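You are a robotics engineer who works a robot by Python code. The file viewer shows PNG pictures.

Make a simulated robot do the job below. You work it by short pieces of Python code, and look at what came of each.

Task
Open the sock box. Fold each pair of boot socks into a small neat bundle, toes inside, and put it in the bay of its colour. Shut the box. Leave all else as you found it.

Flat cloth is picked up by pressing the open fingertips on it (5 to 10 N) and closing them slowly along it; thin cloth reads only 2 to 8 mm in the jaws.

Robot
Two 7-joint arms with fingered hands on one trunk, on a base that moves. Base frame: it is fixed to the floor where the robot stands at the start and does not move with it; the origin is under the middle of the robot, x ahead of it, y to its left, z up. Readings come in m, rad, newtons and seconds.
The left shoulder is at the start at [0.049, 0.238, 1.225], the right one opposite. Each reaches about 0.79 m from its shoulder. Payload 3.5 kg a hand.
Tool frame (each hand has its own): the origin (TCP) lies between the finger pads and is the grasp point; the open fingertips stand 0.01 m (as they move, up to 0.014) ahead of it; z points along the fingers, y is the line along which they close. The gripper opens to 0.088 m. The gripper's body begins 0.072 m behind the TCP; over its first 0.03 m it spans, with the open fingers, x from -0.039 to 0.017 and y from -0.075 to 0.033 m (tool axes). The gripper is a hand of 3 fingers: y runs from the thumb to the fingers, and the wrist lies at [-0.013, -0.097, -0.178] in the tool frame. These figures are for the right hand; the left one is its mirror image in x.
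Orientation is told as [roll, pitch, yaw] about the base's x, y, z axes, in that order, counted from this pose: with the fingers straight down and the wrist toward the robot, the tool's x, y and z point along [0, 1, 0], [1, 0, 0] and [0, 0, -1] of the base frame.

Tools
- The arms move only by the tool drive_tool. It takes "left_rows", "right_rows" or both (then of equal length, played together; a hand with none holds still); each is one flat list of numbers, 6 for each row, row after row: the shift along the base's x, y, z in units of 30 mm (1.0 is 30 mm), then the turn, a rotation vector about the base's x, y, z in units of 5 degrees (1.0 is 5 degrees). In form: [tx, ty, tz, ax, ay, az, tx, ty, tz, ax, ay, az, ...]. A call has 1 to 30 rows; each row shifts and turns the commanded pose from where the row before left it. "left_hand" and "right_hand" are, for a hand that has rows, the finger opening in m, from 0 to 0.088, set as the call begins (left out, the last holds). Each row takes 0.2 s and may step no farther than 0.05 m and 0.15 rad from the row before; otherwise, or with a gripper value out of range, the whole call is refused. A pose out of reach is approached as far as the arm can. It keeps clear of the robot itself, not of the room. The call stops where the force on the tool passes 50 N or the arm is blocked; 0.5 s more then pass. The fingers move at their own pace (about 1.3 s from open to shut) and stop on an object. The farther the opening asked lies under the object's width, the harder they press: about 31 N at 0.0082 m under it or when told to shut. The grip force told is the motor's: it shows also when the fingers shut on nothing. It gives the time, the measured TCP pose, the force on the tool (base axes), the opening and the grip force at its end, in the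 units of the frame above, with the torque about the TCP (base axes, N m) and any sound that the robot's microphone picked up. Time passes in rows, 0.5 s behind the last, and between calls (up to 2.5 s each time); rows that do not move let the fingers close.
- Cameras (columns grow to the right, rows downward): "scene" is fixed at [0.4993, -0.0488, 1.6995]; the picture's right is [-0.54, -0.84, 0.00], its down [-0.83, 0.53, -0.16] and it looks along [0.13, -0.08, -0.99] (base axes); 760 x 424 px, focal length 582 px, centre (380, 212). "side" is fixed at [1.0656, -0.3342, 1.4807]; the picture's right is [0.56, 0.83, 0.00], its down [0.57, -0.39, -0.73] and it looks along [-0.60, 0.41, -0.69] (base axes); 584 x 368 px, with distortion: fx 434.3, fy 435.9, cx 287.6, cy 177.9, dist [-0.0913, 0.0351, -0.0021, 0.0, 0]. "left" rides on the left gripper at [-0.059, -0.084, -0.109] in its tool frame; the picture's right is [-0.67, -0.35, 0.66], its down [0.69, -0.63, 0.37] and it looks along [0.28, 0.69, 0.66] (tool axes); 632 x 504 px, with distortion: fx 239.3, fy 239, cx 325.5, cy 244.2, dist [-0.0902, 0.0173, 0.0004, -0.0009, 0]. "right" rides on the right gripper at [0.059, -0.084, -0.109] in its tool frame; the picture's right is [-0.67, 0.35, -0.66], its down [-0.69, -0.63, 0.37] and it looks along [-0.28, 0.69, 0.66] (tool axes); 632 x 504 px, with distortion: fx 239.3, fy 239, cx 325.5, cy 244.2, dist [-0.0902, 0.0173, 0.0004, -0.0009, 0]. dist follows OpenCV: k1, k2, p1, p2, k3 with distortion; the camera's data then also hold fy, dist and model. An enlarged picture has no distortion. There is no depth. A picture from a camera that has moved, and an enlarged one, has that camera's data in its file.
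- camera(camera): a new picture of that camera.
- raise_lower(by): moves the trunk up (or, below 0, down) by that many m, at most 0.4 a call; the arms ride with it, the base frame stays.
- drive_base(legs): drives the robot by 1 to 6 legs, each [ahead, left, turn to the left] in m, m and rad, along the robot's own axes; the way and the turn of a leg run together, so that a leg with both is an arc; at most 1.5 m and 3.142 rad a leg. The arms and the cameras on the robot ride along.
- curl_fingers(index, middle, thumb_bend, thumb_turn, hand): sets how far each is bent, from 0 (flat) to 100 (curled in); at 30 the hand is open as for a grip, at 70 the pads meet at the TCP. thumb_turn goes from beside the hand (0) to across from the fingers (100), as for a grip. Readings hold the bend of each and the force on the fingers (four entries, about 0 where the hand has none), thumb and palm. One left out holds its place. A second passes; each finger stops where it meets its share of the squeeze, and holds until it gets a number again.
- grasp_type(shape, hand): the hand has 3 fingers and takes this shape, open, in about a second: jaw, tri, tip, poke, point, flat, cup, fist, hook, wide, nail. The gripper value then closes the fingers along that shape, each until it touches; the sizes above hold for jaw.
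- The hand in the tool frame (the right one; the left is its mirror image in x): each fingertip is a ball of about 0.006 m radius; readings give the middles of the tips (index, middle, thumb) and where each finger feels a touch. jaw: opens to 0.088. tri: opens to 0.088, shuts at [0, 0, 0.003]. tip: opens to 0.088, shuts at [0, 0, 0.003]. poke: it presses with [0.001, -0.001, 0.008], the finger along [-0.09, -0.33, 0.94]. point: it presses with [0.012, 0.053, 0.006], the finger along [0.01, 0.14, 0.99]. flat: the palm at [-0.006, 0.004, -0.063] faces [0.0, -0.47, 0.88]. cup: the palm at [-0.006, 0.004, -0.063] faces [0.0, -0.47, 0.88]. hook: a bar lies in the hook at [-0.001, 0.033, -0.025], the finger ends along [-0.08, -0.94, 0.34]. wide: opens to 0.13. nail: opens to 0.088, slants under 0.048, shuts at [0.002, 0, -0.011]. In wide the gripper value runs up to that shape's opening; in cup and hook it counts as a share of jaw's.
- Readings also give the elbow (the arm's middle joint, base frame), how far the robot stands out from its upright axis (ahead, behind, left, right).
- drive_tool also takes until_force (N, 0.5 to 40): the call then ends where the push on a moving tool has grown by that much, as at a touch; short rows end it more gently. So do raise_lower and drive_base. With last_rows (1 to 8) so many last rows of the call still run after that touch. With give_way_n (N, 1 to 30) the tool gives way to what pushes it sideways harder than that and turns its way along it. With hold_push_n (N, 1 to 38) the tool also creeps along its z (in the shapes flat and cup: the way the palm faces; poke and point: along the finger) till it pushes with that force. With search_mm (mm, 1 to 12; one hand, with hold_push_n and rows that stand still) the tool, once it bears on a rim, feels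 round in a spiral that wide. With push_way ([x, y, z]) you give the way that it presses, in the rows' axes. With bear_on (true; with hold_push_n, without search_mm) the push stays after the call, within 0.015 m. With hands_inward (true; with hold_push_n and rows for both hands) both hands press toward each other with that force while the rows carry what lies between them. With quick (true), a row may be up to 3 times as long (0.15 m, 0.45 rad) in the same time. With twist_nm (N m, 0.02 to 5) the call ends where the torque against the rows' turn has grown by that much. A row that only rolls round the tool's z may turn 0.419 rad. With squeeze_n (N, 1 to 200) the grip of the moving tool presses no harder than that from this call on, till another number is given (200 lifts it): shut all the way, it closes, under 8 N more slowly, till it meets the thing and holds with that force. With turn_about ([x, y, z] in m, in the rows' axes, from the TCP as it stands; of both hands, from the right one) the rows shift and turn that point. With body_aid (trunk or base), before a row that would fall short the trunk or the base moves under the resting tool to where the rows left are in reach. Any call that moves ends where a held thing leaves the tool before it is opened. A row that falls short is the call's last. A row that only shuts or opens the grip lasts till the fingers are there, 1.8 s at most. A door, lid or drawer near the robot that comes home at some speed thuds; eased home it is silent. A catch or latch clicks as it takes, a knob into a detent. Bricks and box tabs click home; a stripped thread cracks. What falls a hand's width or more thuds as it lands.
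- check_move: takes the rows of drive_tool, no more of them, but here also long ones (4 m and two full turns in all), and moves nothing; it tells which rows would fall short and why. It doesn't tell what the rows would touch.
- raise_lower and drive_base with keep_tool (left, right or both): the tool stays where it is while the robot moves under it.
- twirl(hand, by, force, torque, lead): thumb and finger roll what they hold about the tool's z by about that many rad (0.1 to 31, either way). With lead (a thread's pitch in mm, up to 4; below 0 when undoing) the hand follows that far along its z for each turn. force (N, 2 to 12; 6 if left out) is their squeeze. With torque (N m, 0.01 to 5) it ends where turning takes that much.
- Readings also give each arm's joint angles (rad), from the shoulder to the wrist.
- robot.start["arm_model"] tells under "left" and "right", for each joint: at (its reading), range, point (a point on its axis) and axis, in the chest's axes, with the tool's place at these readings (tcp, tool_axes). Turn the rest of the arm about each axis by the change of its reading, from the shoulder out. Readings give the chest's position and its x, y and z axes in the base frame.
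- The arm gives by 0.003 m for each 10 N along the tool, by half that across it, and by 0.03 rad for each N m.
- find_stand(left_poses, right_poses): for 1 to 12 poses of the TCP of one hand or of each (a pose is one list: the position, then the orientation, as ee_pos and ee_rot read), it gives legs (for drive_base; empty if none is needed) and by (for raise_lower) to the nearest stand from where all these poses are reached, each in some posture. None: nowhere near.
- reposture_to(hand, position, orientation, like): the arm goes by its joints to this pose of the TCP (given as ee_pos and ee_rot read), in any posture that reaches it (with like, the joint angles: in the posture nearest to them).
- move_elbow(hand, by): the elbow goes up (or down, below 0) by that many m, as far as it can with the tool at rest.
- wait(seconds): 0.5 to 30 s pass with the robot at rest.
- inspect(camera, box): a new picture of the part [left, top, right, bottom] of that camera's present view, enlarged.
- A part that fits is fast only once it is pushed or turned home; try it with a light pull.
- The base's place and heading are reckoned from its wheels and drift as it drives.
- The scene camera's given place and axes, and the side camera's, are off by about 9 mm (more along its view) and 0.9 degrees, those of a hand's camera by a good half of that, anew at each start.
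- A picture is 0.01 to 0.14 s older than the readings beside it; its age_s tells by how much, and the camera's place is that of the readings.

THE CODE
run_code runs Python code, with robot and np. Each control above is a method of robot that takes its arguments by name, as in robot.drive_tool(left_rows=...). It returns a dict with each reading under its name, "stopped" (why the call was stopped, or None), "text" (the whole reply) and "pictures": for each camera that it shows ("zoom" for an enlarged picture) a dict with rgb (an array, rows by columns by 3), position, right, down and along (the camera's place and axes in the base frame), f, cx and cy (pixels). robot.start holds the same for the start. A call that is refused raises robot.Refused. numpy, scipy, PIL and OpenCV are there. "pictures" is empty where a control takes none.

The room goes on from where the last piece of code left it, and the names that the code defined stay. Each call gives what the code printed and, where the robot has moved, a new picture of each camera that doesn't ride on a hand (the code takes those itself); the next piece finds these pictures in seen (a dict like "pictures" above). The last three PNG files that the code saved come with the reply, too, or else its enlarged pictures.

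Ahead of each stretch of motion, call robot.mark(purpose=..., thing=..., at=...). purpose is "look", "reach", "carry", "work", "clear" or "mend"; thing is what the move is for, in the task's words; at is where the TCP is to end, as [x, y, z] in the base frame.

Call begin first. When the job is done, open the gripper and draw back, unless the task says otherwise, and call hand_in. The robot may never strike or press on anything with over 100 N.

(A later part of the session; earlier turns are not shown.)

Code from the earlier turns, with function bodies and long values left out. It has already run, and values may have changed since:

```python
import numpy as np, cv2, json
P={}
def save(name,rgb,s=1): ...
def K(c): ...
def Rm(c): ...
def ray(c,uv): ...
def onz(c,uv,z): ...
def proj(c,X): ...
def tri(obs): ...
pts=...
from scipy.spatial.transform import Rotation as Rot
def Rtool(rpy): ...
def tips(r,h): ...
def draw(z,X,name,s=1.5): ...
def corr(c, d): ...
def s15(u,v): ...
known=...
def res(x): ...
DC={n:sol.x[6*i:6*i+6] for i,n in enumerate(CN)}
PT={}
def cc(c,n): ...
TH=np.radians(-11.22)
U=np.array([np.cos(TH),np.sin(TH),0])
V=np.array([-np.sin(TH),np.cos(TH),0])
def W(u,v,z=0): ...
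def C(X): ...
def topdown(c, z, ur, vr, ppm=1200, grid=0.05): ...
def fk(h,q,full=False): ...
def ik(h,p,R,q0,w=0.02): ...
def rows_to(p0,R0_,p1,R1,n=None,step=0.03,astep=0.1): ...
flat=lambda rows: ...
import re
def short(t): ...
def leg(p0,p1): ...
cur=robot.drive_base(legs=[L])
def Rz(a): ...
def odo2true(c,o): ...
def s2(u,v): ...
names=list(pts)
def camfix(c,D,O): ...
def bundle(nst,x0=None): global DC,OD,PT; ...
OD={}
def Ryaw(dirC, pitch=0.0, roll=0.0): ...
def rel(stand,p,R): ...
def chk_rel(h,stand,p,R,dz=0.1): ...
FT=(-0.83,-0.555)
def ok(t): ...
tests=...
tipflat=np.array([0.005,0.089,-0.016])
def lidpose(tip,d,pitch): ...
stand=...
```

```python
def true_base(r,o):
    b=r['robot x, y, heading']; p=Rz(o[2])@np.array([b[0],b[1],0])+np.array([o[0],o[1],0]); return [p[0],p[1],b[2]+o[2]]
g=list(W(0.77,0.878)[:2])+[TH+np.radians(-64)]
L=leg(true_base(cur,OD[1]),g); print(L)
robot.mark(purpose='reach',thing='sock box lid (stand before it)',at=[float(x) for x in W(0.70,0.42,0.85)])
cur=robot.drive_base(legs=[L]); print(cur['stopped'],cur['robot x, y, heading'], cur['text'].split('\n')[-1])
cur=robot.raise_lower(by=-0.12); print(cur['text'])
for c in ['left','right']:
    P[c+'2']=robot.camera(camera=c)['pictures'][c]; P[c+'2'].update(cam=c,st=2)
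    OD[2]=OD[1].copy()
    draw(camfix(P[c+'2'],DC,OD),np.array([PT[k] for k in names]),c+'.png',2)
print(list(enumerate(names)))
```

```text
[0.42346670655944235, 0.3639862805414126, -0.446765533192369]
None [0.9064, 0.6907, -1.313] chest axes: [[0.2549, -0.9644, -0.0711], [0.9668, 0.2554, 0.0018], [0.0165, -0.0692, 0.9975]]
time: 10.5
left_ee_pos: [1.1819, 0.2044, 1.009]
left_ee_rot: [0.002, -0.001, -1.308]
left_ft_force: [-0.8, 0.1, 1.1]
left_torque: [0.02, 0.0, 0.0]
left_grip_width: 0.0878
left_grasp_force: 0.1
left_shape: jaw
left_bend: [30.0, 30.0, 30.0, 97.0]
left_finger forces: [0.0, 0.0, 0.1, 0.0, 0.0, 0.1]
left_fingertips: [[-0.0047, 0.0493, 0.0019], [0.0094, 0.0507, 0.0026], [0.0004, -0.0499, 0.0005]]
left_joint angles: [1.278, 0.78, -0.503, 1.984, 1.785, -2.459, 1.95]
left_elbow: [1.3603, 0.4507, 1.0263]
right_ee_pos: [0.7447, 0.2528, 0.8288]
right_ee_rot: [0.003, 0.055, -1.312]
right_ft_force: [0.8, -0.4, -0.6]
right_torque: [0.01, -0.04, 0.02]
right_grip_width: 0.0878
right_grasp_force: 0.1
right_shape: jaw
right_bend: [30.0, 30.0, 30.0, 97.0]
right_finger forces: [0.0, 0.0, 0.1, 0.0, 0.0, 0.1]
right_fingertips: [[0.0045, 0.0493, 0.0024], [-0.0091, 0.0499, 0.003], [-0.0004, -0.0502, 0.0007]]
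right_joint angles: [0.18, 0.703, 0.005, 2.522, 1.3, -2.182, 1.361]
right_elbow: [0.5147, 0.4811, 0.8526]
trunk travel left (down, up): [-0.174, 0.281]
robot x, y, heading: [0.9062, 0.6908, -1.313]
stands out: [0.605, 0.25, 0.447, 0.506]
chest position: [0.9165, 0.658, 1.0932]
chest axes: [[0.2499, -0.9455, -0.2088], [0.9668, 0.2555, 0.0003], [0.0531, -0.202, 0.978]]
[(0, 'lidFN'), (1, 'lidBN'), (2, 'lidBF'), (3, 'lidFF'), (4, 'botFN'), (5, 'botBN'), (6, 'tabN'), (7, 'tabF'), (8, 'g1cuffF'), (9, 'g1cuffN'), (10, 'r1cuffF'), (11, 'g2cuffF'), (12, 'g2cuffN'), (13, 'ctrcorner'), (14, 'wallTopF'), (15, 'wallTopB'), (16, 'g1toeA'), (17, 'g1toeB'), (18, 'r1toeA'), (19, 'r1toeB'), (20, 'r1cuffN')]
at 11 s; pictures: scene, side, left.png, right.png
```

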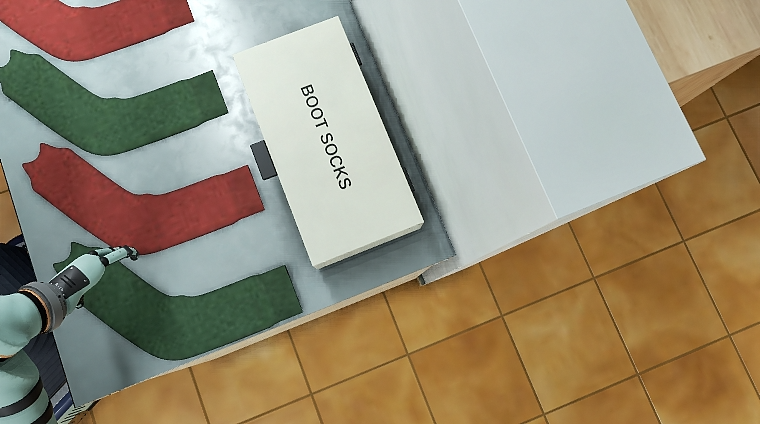

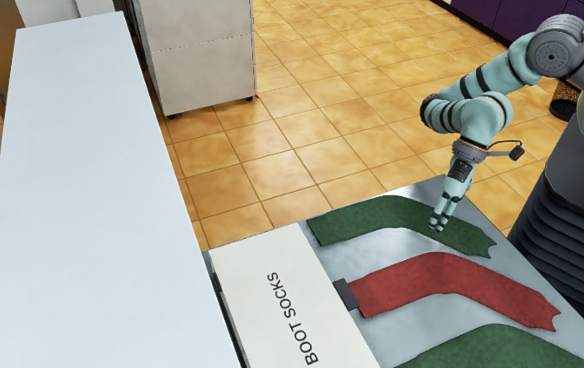

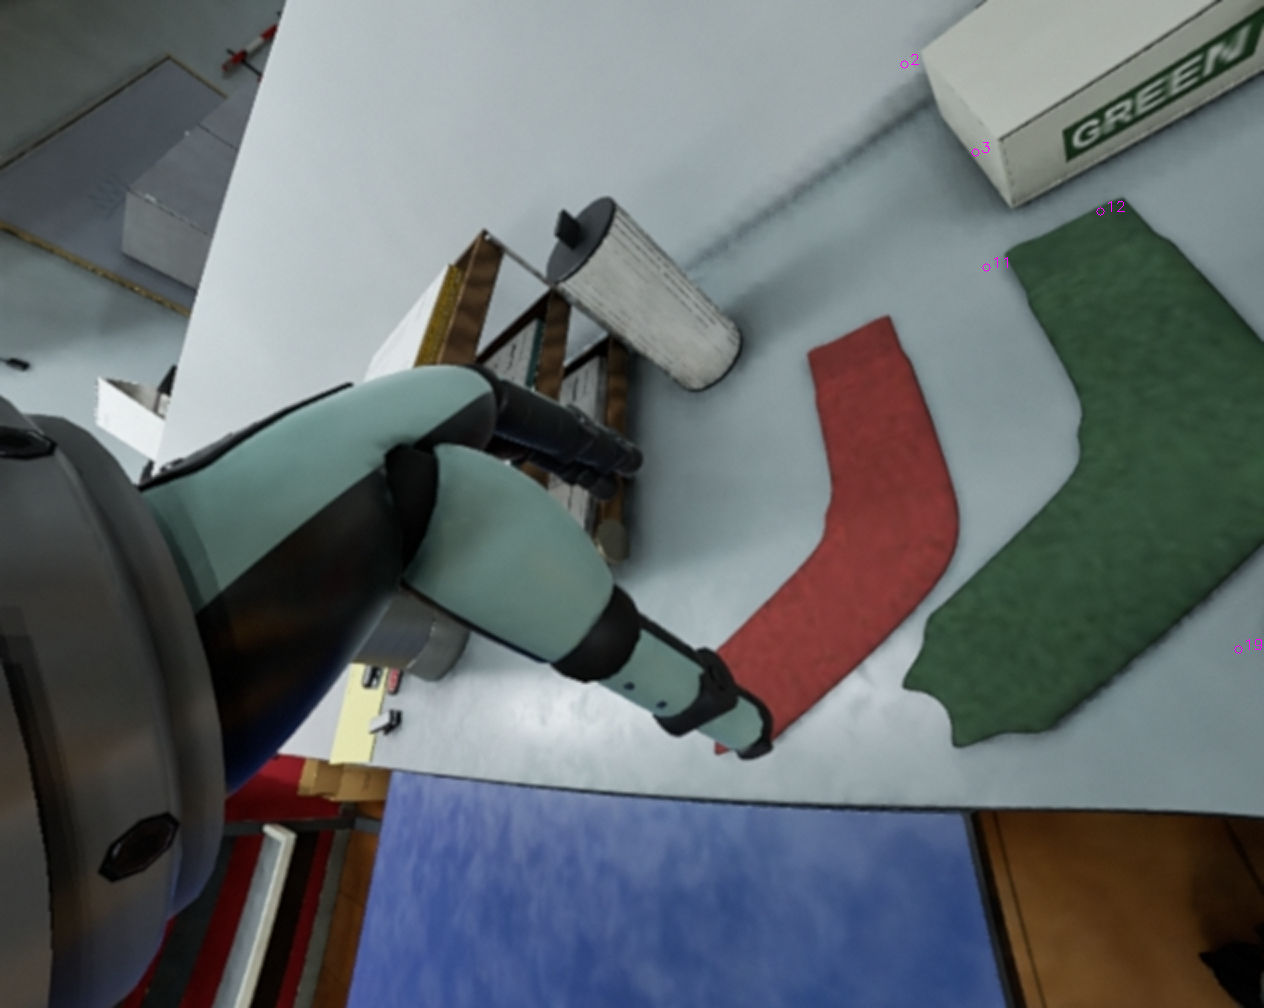

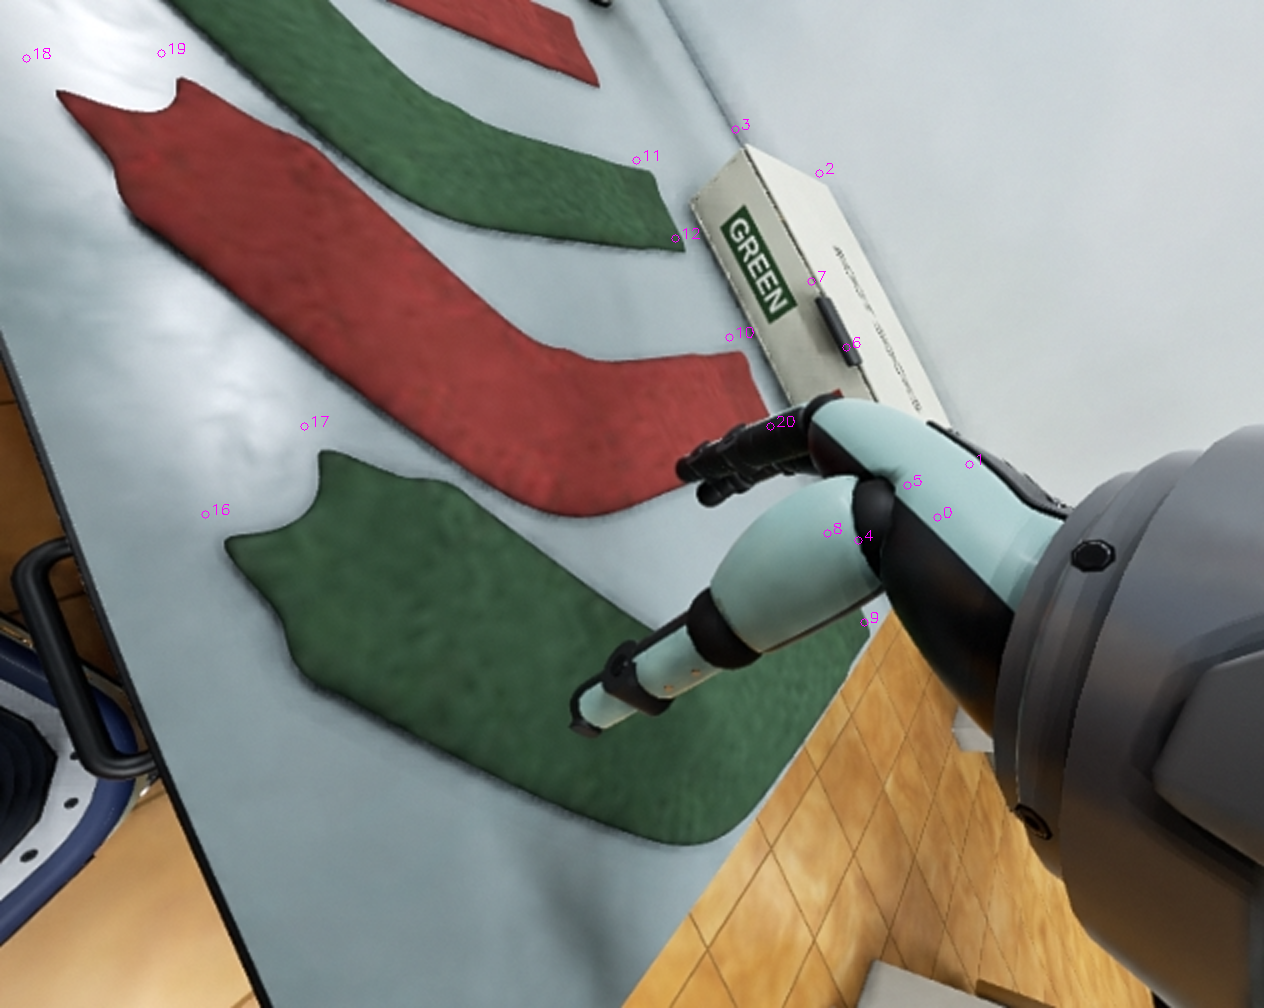

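```python
l2,r2=P['left2'],P['right2']
new={'lidBF':[(l2,s2(922,52)),(r2,s2(826,184))],'lidFF':[(l2,s2(1000,139)),(r2,s2(746,143))],'g2cuffN':[(l2,s2(1125,198)),(r2,s2(686,251))],'g2cuffF':[(l2,s2(1005,254)),(r2,s2(652,172))],
'r1toeA':[(r2,s2(56,91))],'r1toeB':[(r2,s2(180,78))],'g1toeA':[(r2,s2(225,542))],'g1toeB':[(r2,s2(323,451))],'r1cuffF':[(r2,s2(745,352))],'g1cuffN':[(r2,s2(870,633))],'tabF':[(r2,s2(819,296))],'tabN':[(r2,s2(856,362))]}
for k in new: pts[k]=pts[k]+new[k]
bundle(2)
for k in PT: print(k,C(PT[k]),[np.round(proj(camfix(c,DC,OD),PT[k])[0]-uv,1).tolist() for c,uv in pts[k] if c.get('st',0)==2])
ST=2
def o2t(X): o=OD[ST]; return np.array(X)@Rz(o[2]).T+np.array([o[0],o[1],0])
def t2o(X): o=OD[ST]; return (np.array(X)-np.array([o[0],o[1],0]))@Rz(o[2])
def o2c(X): return o2t(X)@Rz(TH)
def c2o(X): return t2o(np.array(X,float)@Rz(TH).T)
def Rc2o(R): return Rz(TH-OD[ST][2])@R
def Ro2c(R): return Rz(OD[ST][2]-TH)@R
b=true_base(cur,OD[2]); print('base',C([b[0],b[1],0]),np.degrees(b[2]-TH)+90)
for n,(c,b) in enumerate([('scene',[60,215,180,295]),('side',[400,180,500,250])]):
    r=robot.inspect(camera=c,box=b); z=r['pictures']['zoom']; z['cam']=c; P['u%d'%n]=z
    draw(camfix(z,DC,OD),o2t(tips(cur,'right')),'t%d.png'%n); print(proj(camfix(z,DC,OD),o2t(tips(cur,'right')))*1.5)
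```

```text
{'scene': array([-0.0068, -0.0038,  0.0045, -0.0102, -0.0081, -0.0078]), 'side': array([ 0.0021,  0.0042,  0.0063, -0.0013,  0.0024,  0.0059]), 'left': array([ 0.0008,  0.0044,  0.0031,  0.0018,  0.0129, -0.0016]), 'right': array([-0.0042, -0.0002, -0.0104,  0.004 ,  0.0064, -0.0014])} {1: array([0.0112, 0.0119, 0.0049]), 2: array([0.0251, 0.0061, 0.0119])} 0.6679657357696155
lidFN [0.6022 0.1171 0.8243] []
lidBN [ 0.6019 -0.0619  0.8229] []
lidBF [ 0.9615 -0.0617  0.824 ] [[-1.2, -0.3], [0.2, 0.4]]
lidFF [0.9613 0.1173 0.824 ] [[-2.6, -0.5], [-0.4, 0.2]]
botFN [0.6023 0.1172 0.7549] []
botBN [ 0.6026 -0.0619  0.7531] []
tabN [0.7529 0.1397 0.8263] [[-0.2, 0.1]]
tabF [0.8104 0.1406 0.8258] [[0.7, 0.0]]
g1cuffF [0.6268 0.1635 0.7556] []
g1cuffN [0.5471 0.1637 0.7523] [[1.1, 1.6]]
r1cuffF [0.8054 0.1637 0.755 ] [[-3.1, -0.3]]
g2cuffF [0.9828 0.1625 0.7546] [[-0.1, -0.2], [-2.3, 0.7]]
g2cuffN [0.9027 0.1645 0.753 ] [[-0.9, -0.4], [-0.4, 0.4]]
ctrcorner [0.5405 0.5429 0.7509] []
wallTopF [ 0.5192 -0.1028  1.2485] []
wallTopB [ 0.5178 -0.231   1.2507] []
g1toeA [0.7669 0.5098 0.7526] [[-0.0, 0.3]]
g1toeB [0.7905 0.4719 0.7524] [[-0.3, 0.1]]
r1toeA [0.9453 0.5094 0.7526] [[-0.1, -0.1]]
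r1toeB [0.9687 0.4717 0.7523] [[0.4, 0.0]]
r1cuffN [0.7252 0.1639 0.7525] []
base [0.7677 0.8737 0.    ] 26.67033240529171
[[612.8993 287.4645]
 [667.431  333.3496]
 [227.3165 704.4757]]
[[355.9825 382.9148]
 [303.9321 358.6411]
 [515.4146 135.455 ]]
at 11 s; pictures: t0.png, t1.png
```

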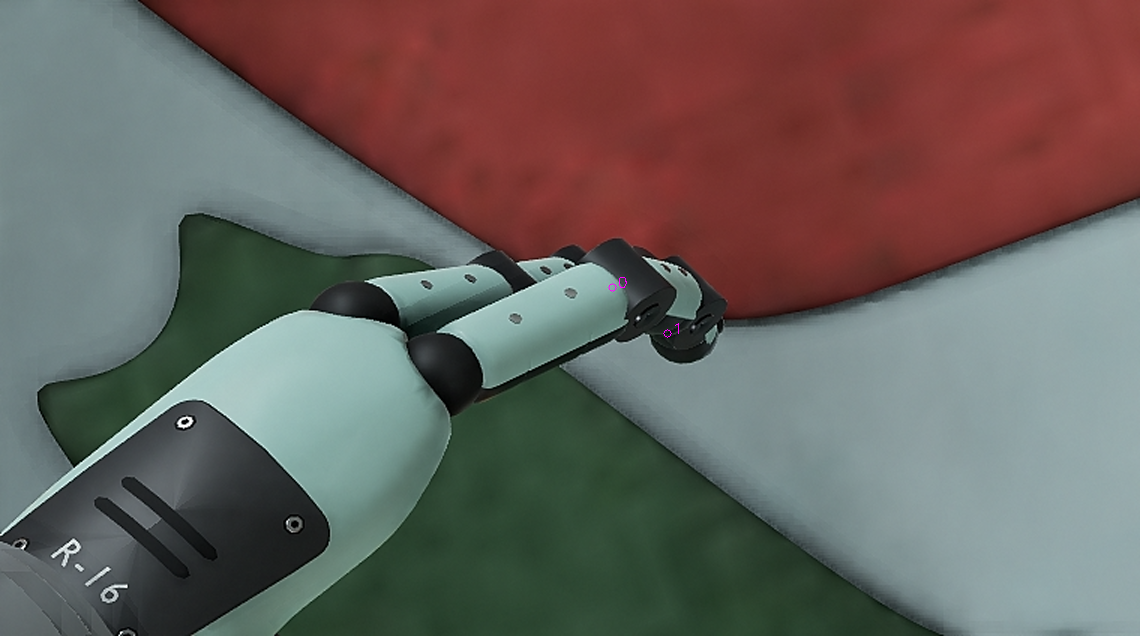

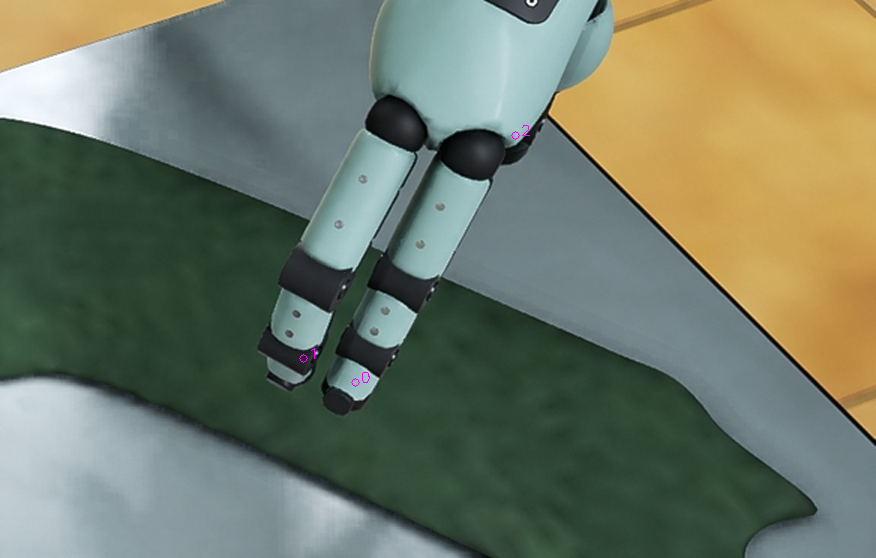

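```python
TT=tips(cur,'right')
known+=[(P['u0'],s15(684,333),TT[1],3,2),(P['u1'],s15(347,391),TT[0],2,2),(P['u1'],s15(291,367),TT[1],2,2)]
bundle(2)
for k in ['lidFN','lidBN','lidFF','lidBF','tabN','tabF','ctrcorner','g1cuffN','g1cuffF','g1toeA','g1toeB','g2cuffN','g2cuffF']: print(k,C(PT[k]))
def mark(p,t,atC): robot.mark(purpose=p,thing=t,at=[float(x) for x in c2o(atC)])
def poseC(h,r=None):
    r=r or cur; return o2c(r[h+'_ee_pos']),Ro2c(Rtool(r[h+'_ee_rot']))
def tipsC(h,r=None): return o2c(tips(r or cur,h))
mark('reach','tab of the sock box lid',(0.778,0.20,0.83))
cur=robot.grasp_type(shape='flat',hand='right')
print(cur['right_fingertips'],cur['right_bend'],poseC('right'),tipsC('right'))
```

```text
{'scene': array([-0.0078, -0.0042,  0.0055, -0.0089, -0.0098, -0.0093]), 'side': array([ 0.0015,  0.004 ,  0.0088, -0.0031,  0.0023,  0.0042]), 'left': array([ 0.0007,  0.0045,  0.0026,  0.0004,  0.0116, -0.0029]), 'right': array([-0.0045, -0.0008, -0.0123,  0.0056,  0.0055, -0.003 ])} {1: array([0.0112, 0.0083, 0.0053]), 2: array([0.0232, 0.002 , 0.0125])} 0.6789054408826359
lidFN [0.601  0.1167 0.8262]
lidBN [ 0.6004 -0.0617  0.8247]
lidFF [0.9588 0.1161 0.8258]
lidBF [ 0.9588 -0.0623  0.8257]
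tabN [0.7513 0.1389 0.8282]
tabF [0.8086 0.1396 0.8277]
ctrcorner [0.5404 0.5409 0.7529]
g1cuffN [0.5461 0.1632 0.7545]
g1cuffF [0.6256 0.1629 0.7577]
g1toeA [0.7658 0.5073 0.7548]
g1toeB [0.7892 0.4696 0.7545]
g2cuffN [0.9006 0.163  0.7549]
g2cuffF [0.9806 0.1609 0.7564]
[[0.0106, 0.0788, -0.0189], [-0.0087, 0.0843, -0.0126], [0.0415, 0.0431, -0.0385]] [2.0, 4.0, 33.0, 8.0] (array([0.6965, 0.4072, 0.8271]), array([[ 0.8929,  0.4496, -0.023 ],
       [ 0.4502, -0.8914,  0.0522],
       [ 0.003 , -0.057 , -0.9984]])) [[0.7419 0.3408 0.8415]
 [0.727  0.3275 0.8349]
 [0.7539 0.3855 0.8632]]
at 11 s; pictures: scene, side
```

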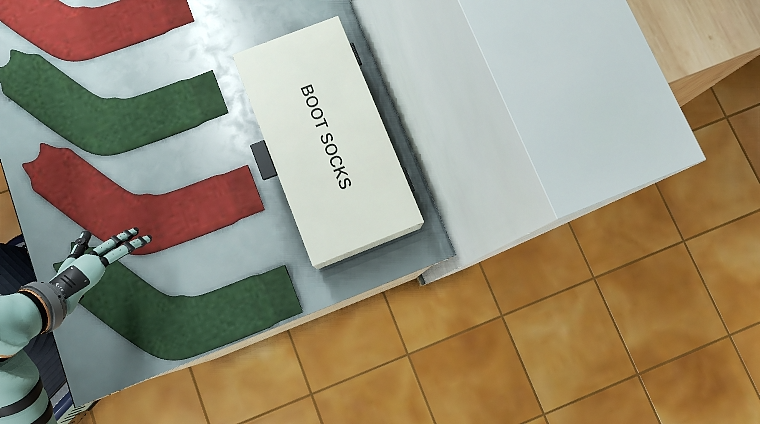

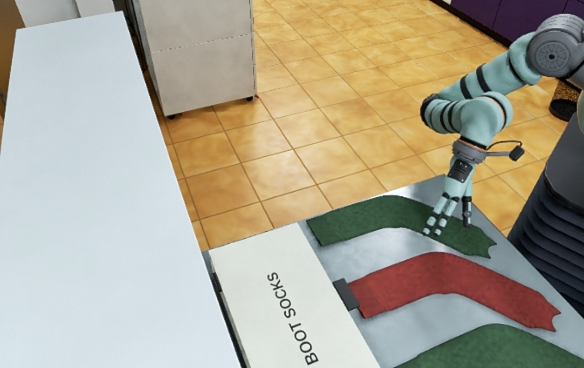

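```python
from scipy.spatial.transform import Slerp
from scipy.interpolate import PchipInterpolator
def dense(way,blend=True,m=40):
    # way: list of (p,R) in C axes -> dense samples, with rounded corners
    ps=np.array([w[0] for w in way],float); Rs=Rot.from_matrix(np.array([w[1] for w in way]))
    d=[max(np.linalg.norm(ps[i+1]-ps[i]),0.3*(Rs[i+1]*Rs[i].inv()).magnitude(),1e-5) for i in range(len(way)-1)]
    s=np.r_[0,np.cumsum(d)]; t=np.linspace(0,s[-1],m*len(way))
    p=PchipInterpolator(s,ps)(t) if (blend and len(way)>2) else np.array([np.interp(t,s,ps[:,k]) for k in range(3)]).T
    return t/s[-1],p,Slerp(s,Rs)(np.clip(t,0,s[-1]))
def plan(ways,step=0.035,astep=0.11,n=None,ease=True,blend=True):
    D={h:dense([poseC(h)]+list(w),blend) for h,w in ways.items()}
    cost={}
    for h,(t,p,R) in D.items():
        dp=np.linalg.norm(np.diff(p,axis=0),axis=1)/step; da=(R[1:]*R[:-1].inv()).magnitude()/astep
        cost[h]=np.r_[0,np.cumsum(np.maximum(np.maximum(dp,da),1e-9))]
    L=max(c[-1] for c in cost.values())
    if n is None: n=int(np.ceil(L+(1.0 if ease and L>2 else 0)))
    n=max(n,1); w=np.ones(n)
    if ease and n>=3: w[0]=w[-1]=0.5
    f=np.r_[0,np.cumsum(w)]/w.sum(); out={}; poses={}
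    for h,(t,p,R) in D.items():
        c=cost[h]/cost[h][-1]; tt=np.interp(f,c,t)
        pp=np.array([np.interp(tt,t,p[:,k]) for k in range(3)]).T; RR=Slerp(t,R)(np.clip(tt,t[0],t[-1]))
        Q=Rz(TH-OD[ST][2])
        out[h]=np.c_[np.diff(pp,axis=0)@Q.T/0.03,np.degrees((RR[1:]*RR[:-1].inv()).as_rotvec())@Q.T/5]; poses[h]=(pp,RR)
    return out,poses
def rep(hs=('left','right')):
    print('t',cur['time'],'stopped',cur['stopped'])
    for h in hs:
        p,R=poseC(h); F=Ro2c(np.eye(3))@np.array(cur[h+'_ft_force'])
        print(h,'p',p,'y',np.round(R[:,1],2),'z',np.round(R[:,2],2),'F',np.round(F,1),'w',cur[h+'_grip_width'],'gf',cur[h+'_grasp_force'],'ff',cur[h+'_finger forces'],'elbow',np.round(o2c(cur[h+'_elbow']),3))
    for l in cur['text'].split('\n'):
        k=l.split(':')[0]
        if not (k.startswith('left_') or k.startswith('right_') or k in('time','trunk travel left (down, up)','robot x, y, heading','stands out','chest position','chest axes')) or 'touch' in k: print('  |',l)
def check(ways,**k):
    rows,_=plan(ways,**k); t=robot.check_move(**{h+'_rows':flat(r) for h,r in rows.items()})['text']
    return ' / '.join(short(l) for l in t.split('\n') if 'fingertips at' not in l)
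def go(ways,step=0.035,astep=0.11,n=None,ease=True,blend=True,force=False,quiet=False,**kw):
    global cur
    rows,_=plan(ways,step,astep,n,ease,blend)
    a={h+'_rows':flat(r) for h,r in rows.items()}
    t=robot.check_move(**a)['text']
    if not t.startswith('every') and not force: raise RuntimeError(t)
    cur=robot.drive_tool(**a,**kw)
    if not quiet: rep(list(ways))
    return cur
def cam(n,box=None):
    c=(robot.camera(camera=n)['pictures'][n] if box is None else robot.inspect(camera=n,box=[int(x) for x in box])['pictures']['zoom'])
    c['cam']=n
    if n in('left','right'): c['st']=ST
    return camfix(c,DC,OD)
def c2t(X): return np.array(X,float)@Rz(TH).T
def look(n,XC,pad=0.1):
    # enlarged picture round the point XC (C axes)
    c=cam(n); X=c2t(XC); uv=proj(c,X)[0]; d=(X-c['position'])@c['along']; r=c['f']*pad/d; H,Wd=c['rgb'].shape[:2]; asp=Wd/H
    return cam(n,[max(0,uv[0]-r*asp),max(0,uv[1]-r),min(Wd,uv[0]+r*asp),min(H,uv[1]+r)])
tipflat=np.array([-0.0087,0.0843,-0.0126])
DL=(0.22,-1)
mark('reach','tab of the sock box lid',lidpose((0.770,0.165,0.807),DL,0.45)[0])
go({'right':[lidpose((0.770,0.165,0.807),DL,0.45)]})
print(tipsC('right'))
z=cam('right'); draw(z,np.r_[[PT['tabN'],PT['tabF']],c2t(tipsC('right'))],'right.png',1.5)
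z=look('right',(0.78,0.14,0.815),0.05); draw(z,np.r_[[PT['tabN'],PT['tabF']],c2t(tipsC('right'))],'z0.png',1.5)
z=look('scene',(0.78,0.16,0.815),0.06); draw(z,np.r_[[PT['tabN'],PT['tabF']],c2t(tipsC('right'))],'z1.png',1.5)
```

```text
t 14.0 stopped None
right p [0.7646 0.2346 0.7592] y [ 0.19 -0.88  0.43] z [ 0.09 -0.42 -0.9 ] F [ 0.1 -0.1  0.2] w 0.0809 gf 0.0 ff [0.1, 0.0, 0.0, 0.0, 0.0, 0.1] elbow [0.501 0.576 0.82 ]
  | right joints allow a turn about the tool's z of: [1.222, -1.222]
[[0.7888 0.1746 0.8139]
 [0.7712 0.1611 0.8118]
 [0.8026 0.2169 0.8147]]
at 14 s; pictures: scene, side, right.png, z0.png, z1.png
```

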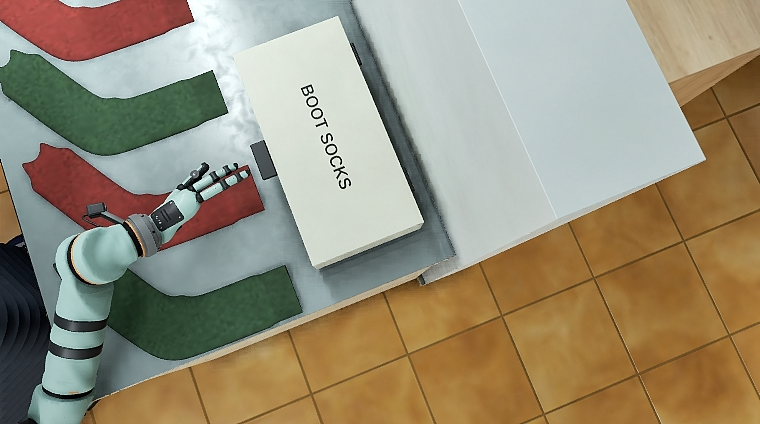

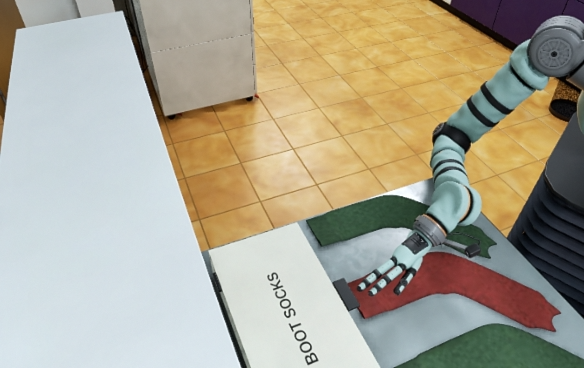

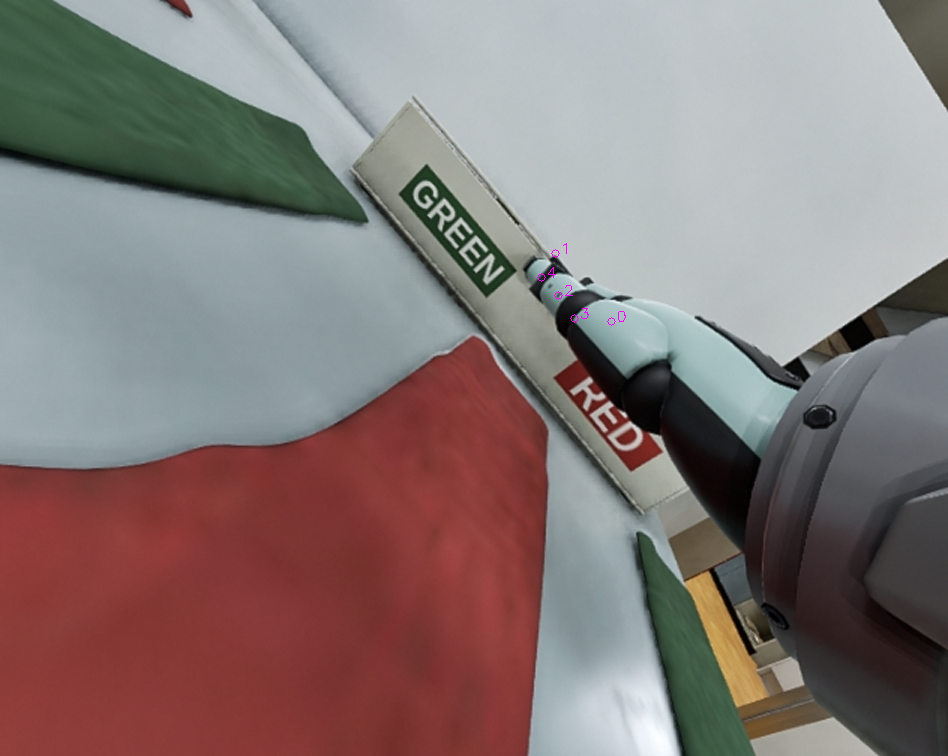

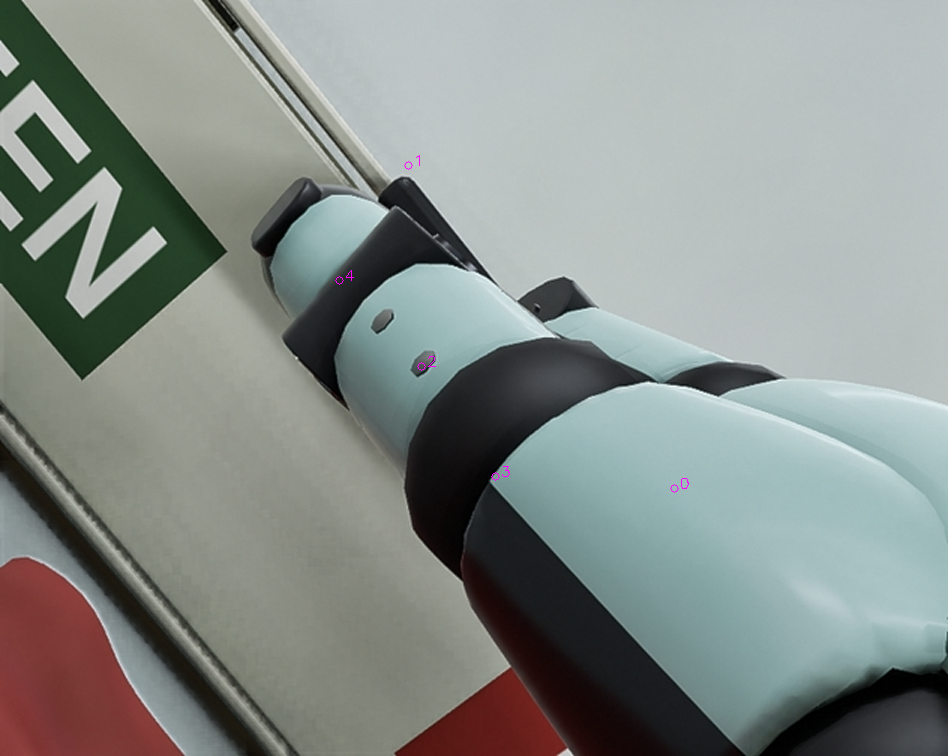

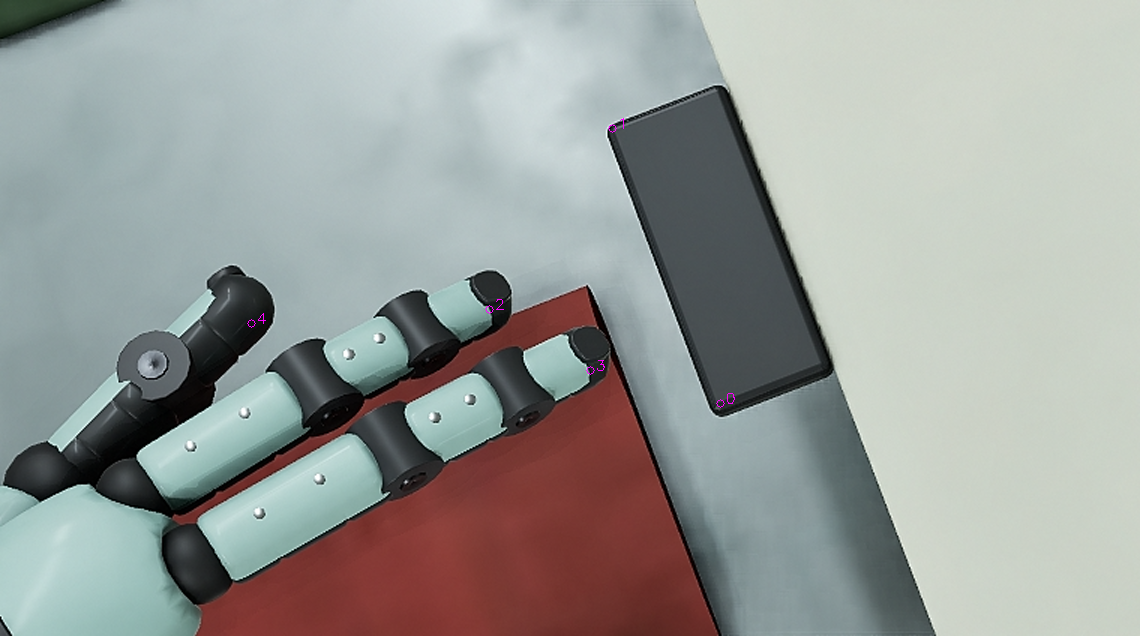

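```python
HV,HZ=-0.066,0.824
def arc(a,r,u=0.775,pitch=0.45): return lidpose((u,HV+r*np.cos(np.radians(a)),HZ+r*np.sin(np.radians(a))),DL,pitch)
w=[lidpose((0.773,0.148,0.803),DL,0.45),lidpose((0.775,0.128,0.803),DL,0.45)]
mark('reach','tab of the sock box lid',w[-1][0])
go({'right':w},step=0.015); print(tipsC('right'))
w=[arc(0,0.194),arc(8,0.193),arc(16,0.187),arc(25,0.178),arc(35,0.171),arc(45,0.168)]
mark('work','sock box lid (open it)',w[-1][0])
go({'right':w},step=0.016); print(tipsC('right'))
z=cam('right'); save('right.png',z['rgb'],1.5)
```

```text
t 15.2 stopped None
right p [0.7683 0.2005 0.7562] y [ 0.19 -0.88  0.44] z [ 0.1  -0.42 -0.9 ] F [ 0.2  1.  -0.7] w 0.0809 gf 0.0 ff [0.1, 1.0, 0.0, 0.1, 0.1, 0.0] elbow [0.51  0.552 0.834]
  | right_touch: [-, [-0.0098, 0.0818, -0.0326], -]
  | right joints allow a turn about the tool's z of: [2.443, -1.047]
[[0.7926 0.1409 0.8113]
 [0.7749 0.1275 0.8076]
 [0.8061 0.1833 0.812 ]]
t 18.0 stopped None
right p [0.7675 0.1214 0.8951] y [ 0.19 -0.88  0.44] z [ 0.1  -0.42 -0.9 ] F [ 0.4  0.6 -0.4] w 0.0809 gf 0.1 ff [0.0, 0.6, 0.0, 0.0, 0.0, 0.0] elbow [0.534 0.469 0.891]
  | right_touch: [-, [-0.0125, 0.0962, -0.0153], -]
  | right joints allow a turn about the tool's z of: [2.269, -2.793]
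[[0.7917 0.0618 0.9502]
 [0.7745 0.0483 0.9485]
 [0.8053 0.1042 0.9509]]
at 18 s; pictures: scene, side, right.png
```

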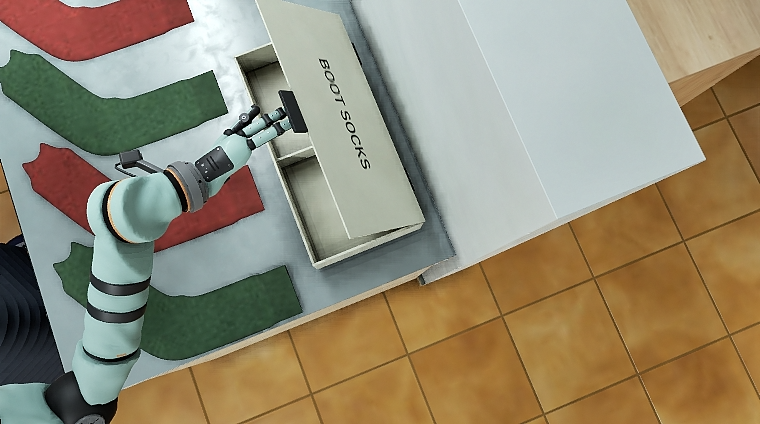

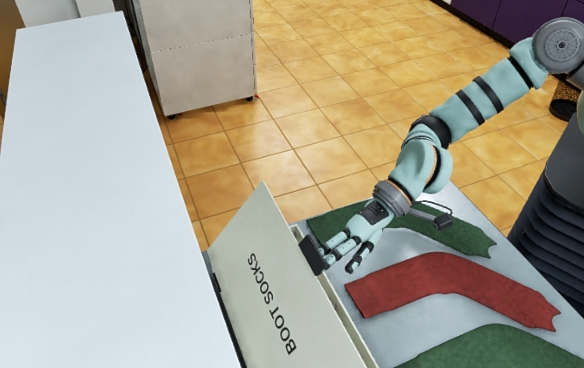

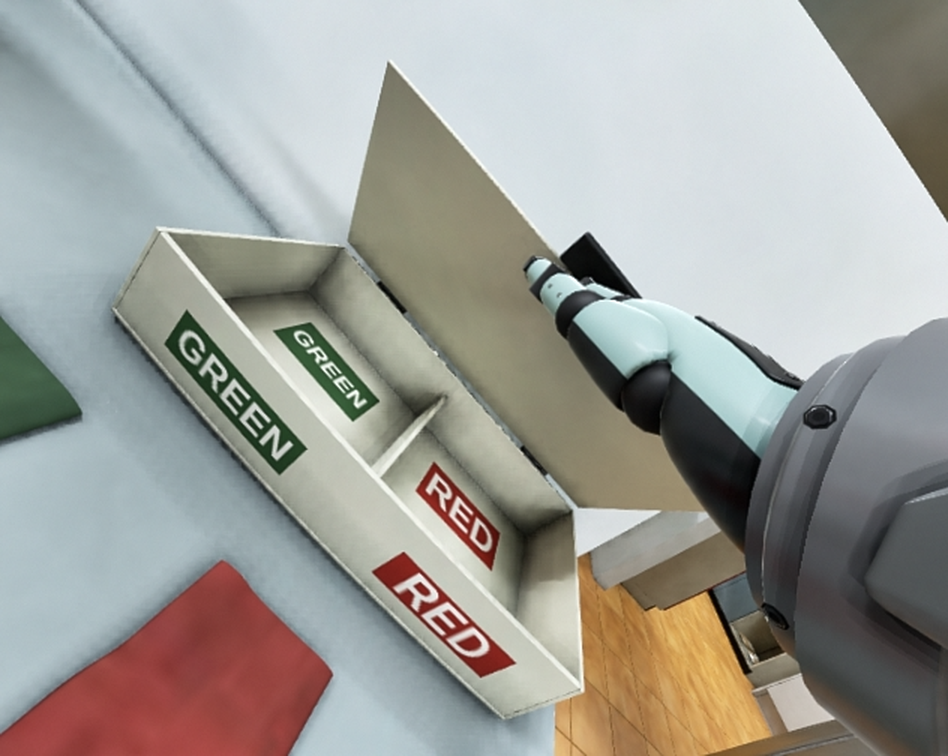

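```python
print(cur['right_fingertips']); tipflat=np.array(cur['right_fingertips'][1])
w=[arc(58,0.166),arc(70,0.165),arc(80,0.165,0.772),arc(87,0.165,0.77)]
mark('work','sock box lid (open it)',arc(91,0.165,0.77)[0])
go({'right':w},step=0.016); print(tipsC('right'))
go({'right':[arc(91,0.165,0.77)]},step=0.005,until_force=2.5); print(tipsC('right'))
z=cam('right'); save('right.png',z['rgb'],1.5)
z=look('scene',(0.70,-0.07,0.92),0.12); save('z1.png',z['rgb'],1.5); P['lidopen']=z
```

```text
[[0.0109, 0.0811, -0.0219], [-0.0089, 0.0889, -0.0163], [0.0333, 0.0468, -0.0392]]
t 20.8 stopped None
right p [0.764  0.0181 0.9343] y [ 0.19 -0.88  0.43] z [ 0.09 -0.43 -0.9 ] F [ 0.4 -0.2 -0.4] w 0.0809 gf 0.0 ff [0.0, 0.0, 0.0, 0.0, 0.1, 0.0] elbow [0.575 0.411 0.96 ]
  | right joints allow a turn about the tool's z of: [1.396, -1.222]
[[ 0.7884 -0.0417  0.9892]
 [ 0.7718 -0.0547  0.9883]
 [ 0.8022  0.0006  0.9897]]
t 22.1 stopped None
right p [0.763  0.0045 0.9356] y [ 0.2  -0.88  0.44] z [ 0.1  -0.43 -0.9 ] F [-0.1  0.3 -0.7] w 0.0809 gf 0.0 ff [0.1, 0.1, 0.1, 0.0, 0.0, 0.1] elbow [0.581 0.407 0.974]
  | right joints allow a turn about the tool's z of: [1.222, -1.047]
[[ 0.7875 -0.055   0.9907]
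 [ 0.7709 -0.0682  0.9898]
 [ 0.8009 -0.0126  0.9913]]
at 22 s; pictures: scene, side, right.png, z1.png
```

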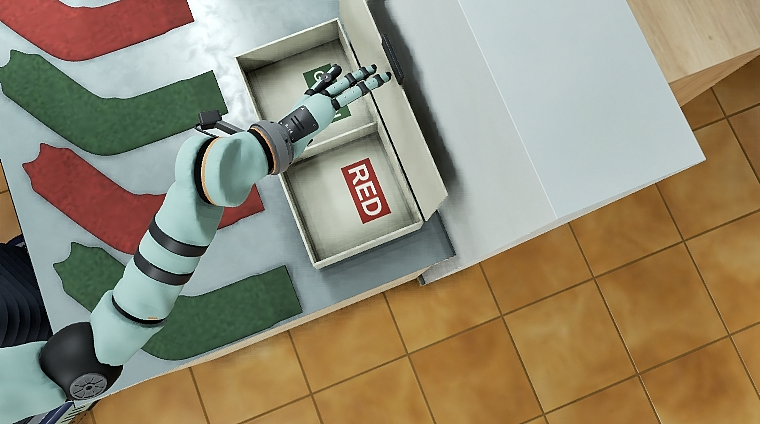

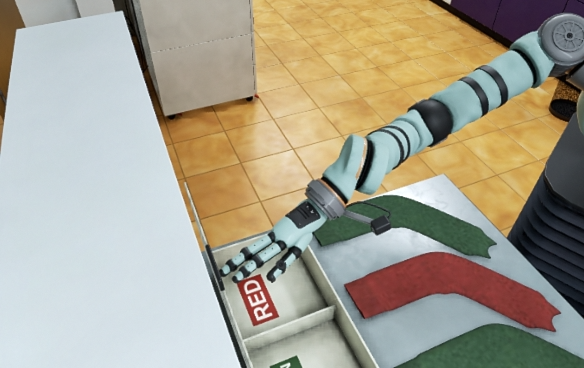

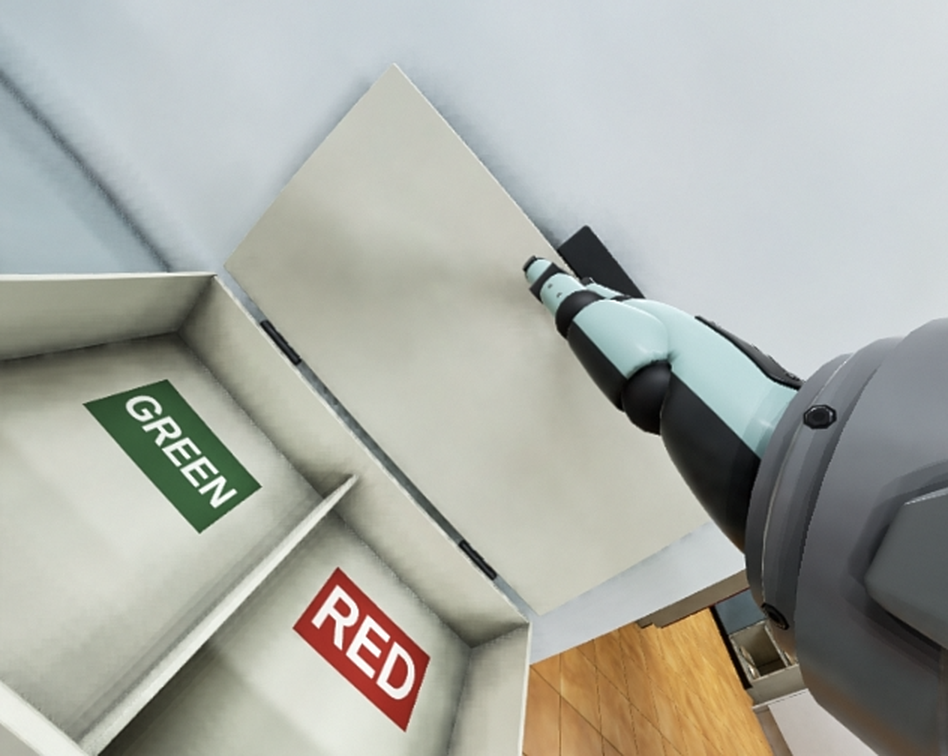

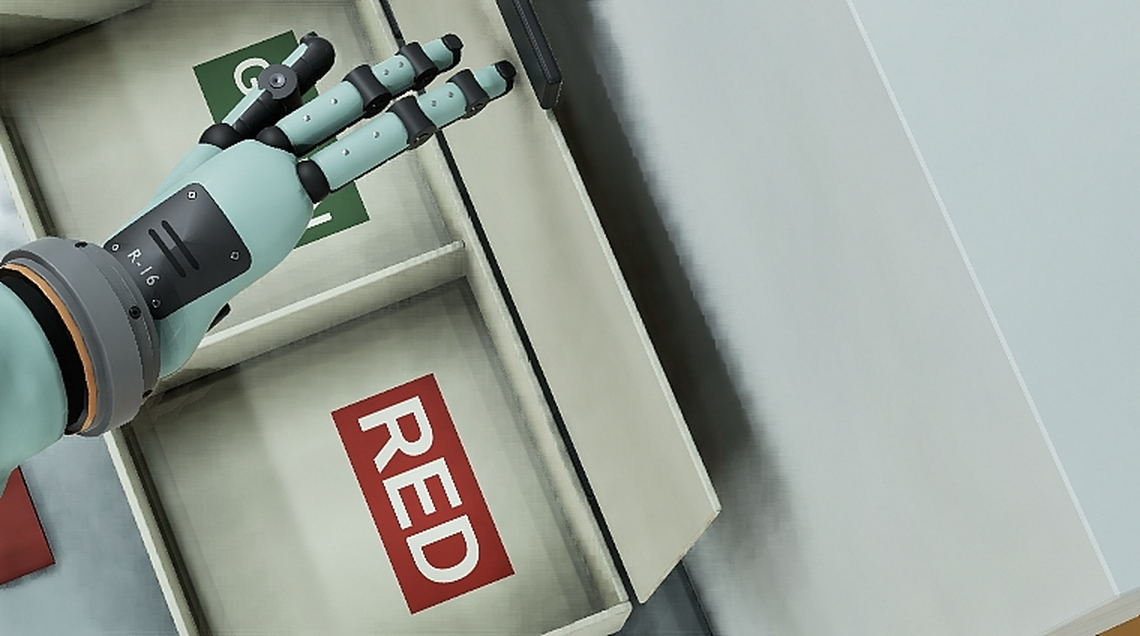

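```python
zs=cam('side',[160,160,280,320]); save('z0.png',zs['rgb'],2)
sd=cam('side')
X,e=tri([(P['lidopen'],s15(718,510)),(sd,(185.5,180))]); print(C(X),e)
def onv(c,uv,v):
    d=ray(c,uv); o=c['position']; return C(o+d*(v-o@V)/(d@V))
def onu(c,uv,u):
    d=ray(c,uv); o=c['position']; return C(o+d*(u-o@U)/(d@U))
print(C(onz(P['lidopen'],s15(718,510),1.008)),C(onz(P['lidopen'],s15(642,602),0.828)),C(onz(P['lidopen'],s15(550,108),1.031)),C(onz(P['lidopen'],s15(628,604),0.82)))
```

```text
[ 0.5998 -0.0751  1.01  ] [array([-1. ,  0.2]), array([-0.3,  0. ])]
[ 0.5999 -0.076   1.008 ] [ 0.6003 -0.0658  0.828 ] [ 0.7419 -0.0729  1.031 ] [ 0.6026 -0.0611  0.82  ]
at 22 s; pictures: z0.png
```

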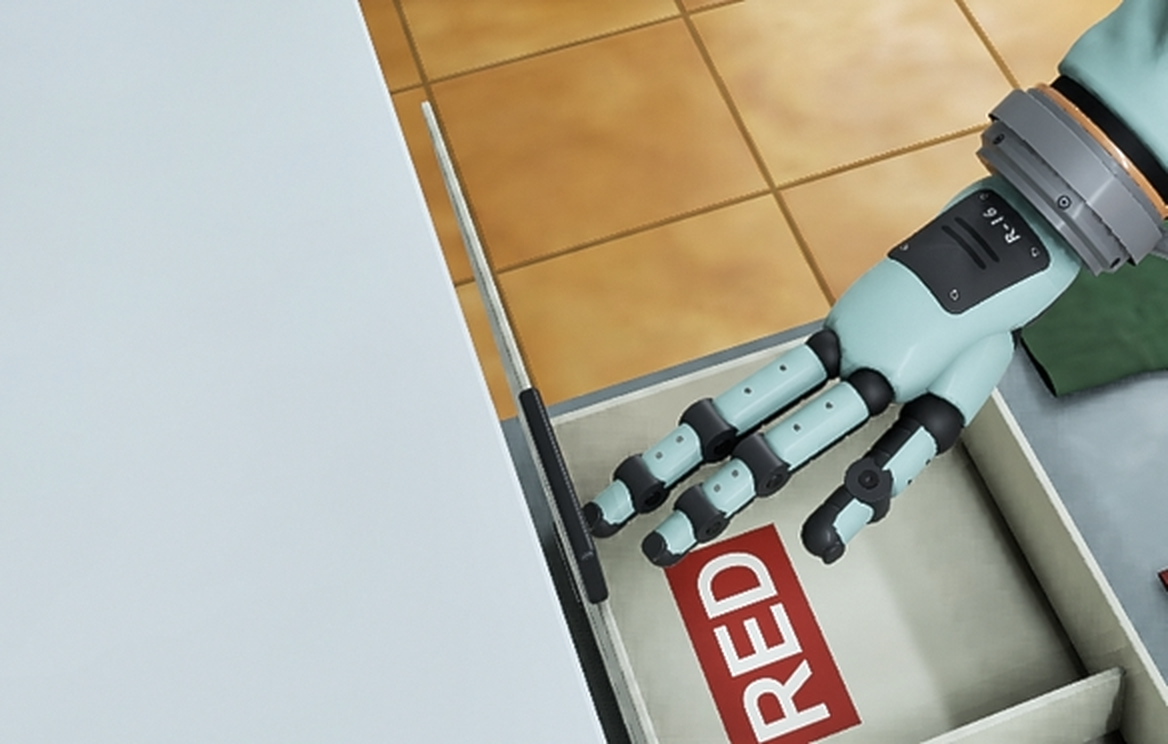

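```python
dF=np.array([0.85,0.527]); dF/=np.linalg.norm(dF); FT=tuple(-dF)
toe_g1=np.array([0.7775,0.489])
pT=toe_g1-0.048*dF; pC=np.array([0.587,0.2005])
RT=Ryaw(FT); RC=Ryaw((0,-1))
mark('reach','first green sock (cuff and toe)',(pC[0],pC[1],0.76))
go({'right':[((0.74,0.08,0.935),Ryaw(DL,0.35)),((0.60,0.20,0.865),RC)],'left':[((0.93,0.43,0.93),Ryaw((-0.3,-1))),((pT[0]+0.01,pT[1],0.83),RT)]},left_hand=0.045)
cur=robot.grasp_type(shape='jaw',hand='right')
print(cur['left_fingertips'],cur['right_fingertips'])
save('right.png',cam('right')['rgb'],1.5); save('left.png',cam('left')['rgb'],1.5)
```

```text
t 26.2 stopped None
right p [0.6011 0.2003 0.866 ] y [-0. -1. -0.] z [-0.  0. -1.] F [-0.5  0.3  0.2] w 0.0809 gf 0.1 ff [0.1, 0.1, 0.0, 0.0, 0.1, 0.1] elbow [0.453 0.503 0.89 ]
left p [0.7475 0.4643 0.8319] y [-0.85 -0.52  0.  ] z [-0.  0. -1.] F [-0.1 -0.7 -0.3] w 0.0435 gf 0.0 ff [0.0, 0.0, 0.0, 0.0, 0.0, 0.0] elbow [1.08  0.642 0.941]
  | left joints allow a turn about the tool's z of: [1.396, -1.222]
  | right joints allow a turn about the tool's z of: [1.222, -2.443]
[[-0.0052, 0.028, 0.0027], [0.0088, 0.028, 0.003], [0.0001, -0.029, 0.0027]] [[0.0055, 0.0513, 0.0017], [-0.0084, 0.0522, 0.0029], [0.0087, -0.0435, 0.003]]
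at 28 s; pictures: scene, side, right.png, left.png
```

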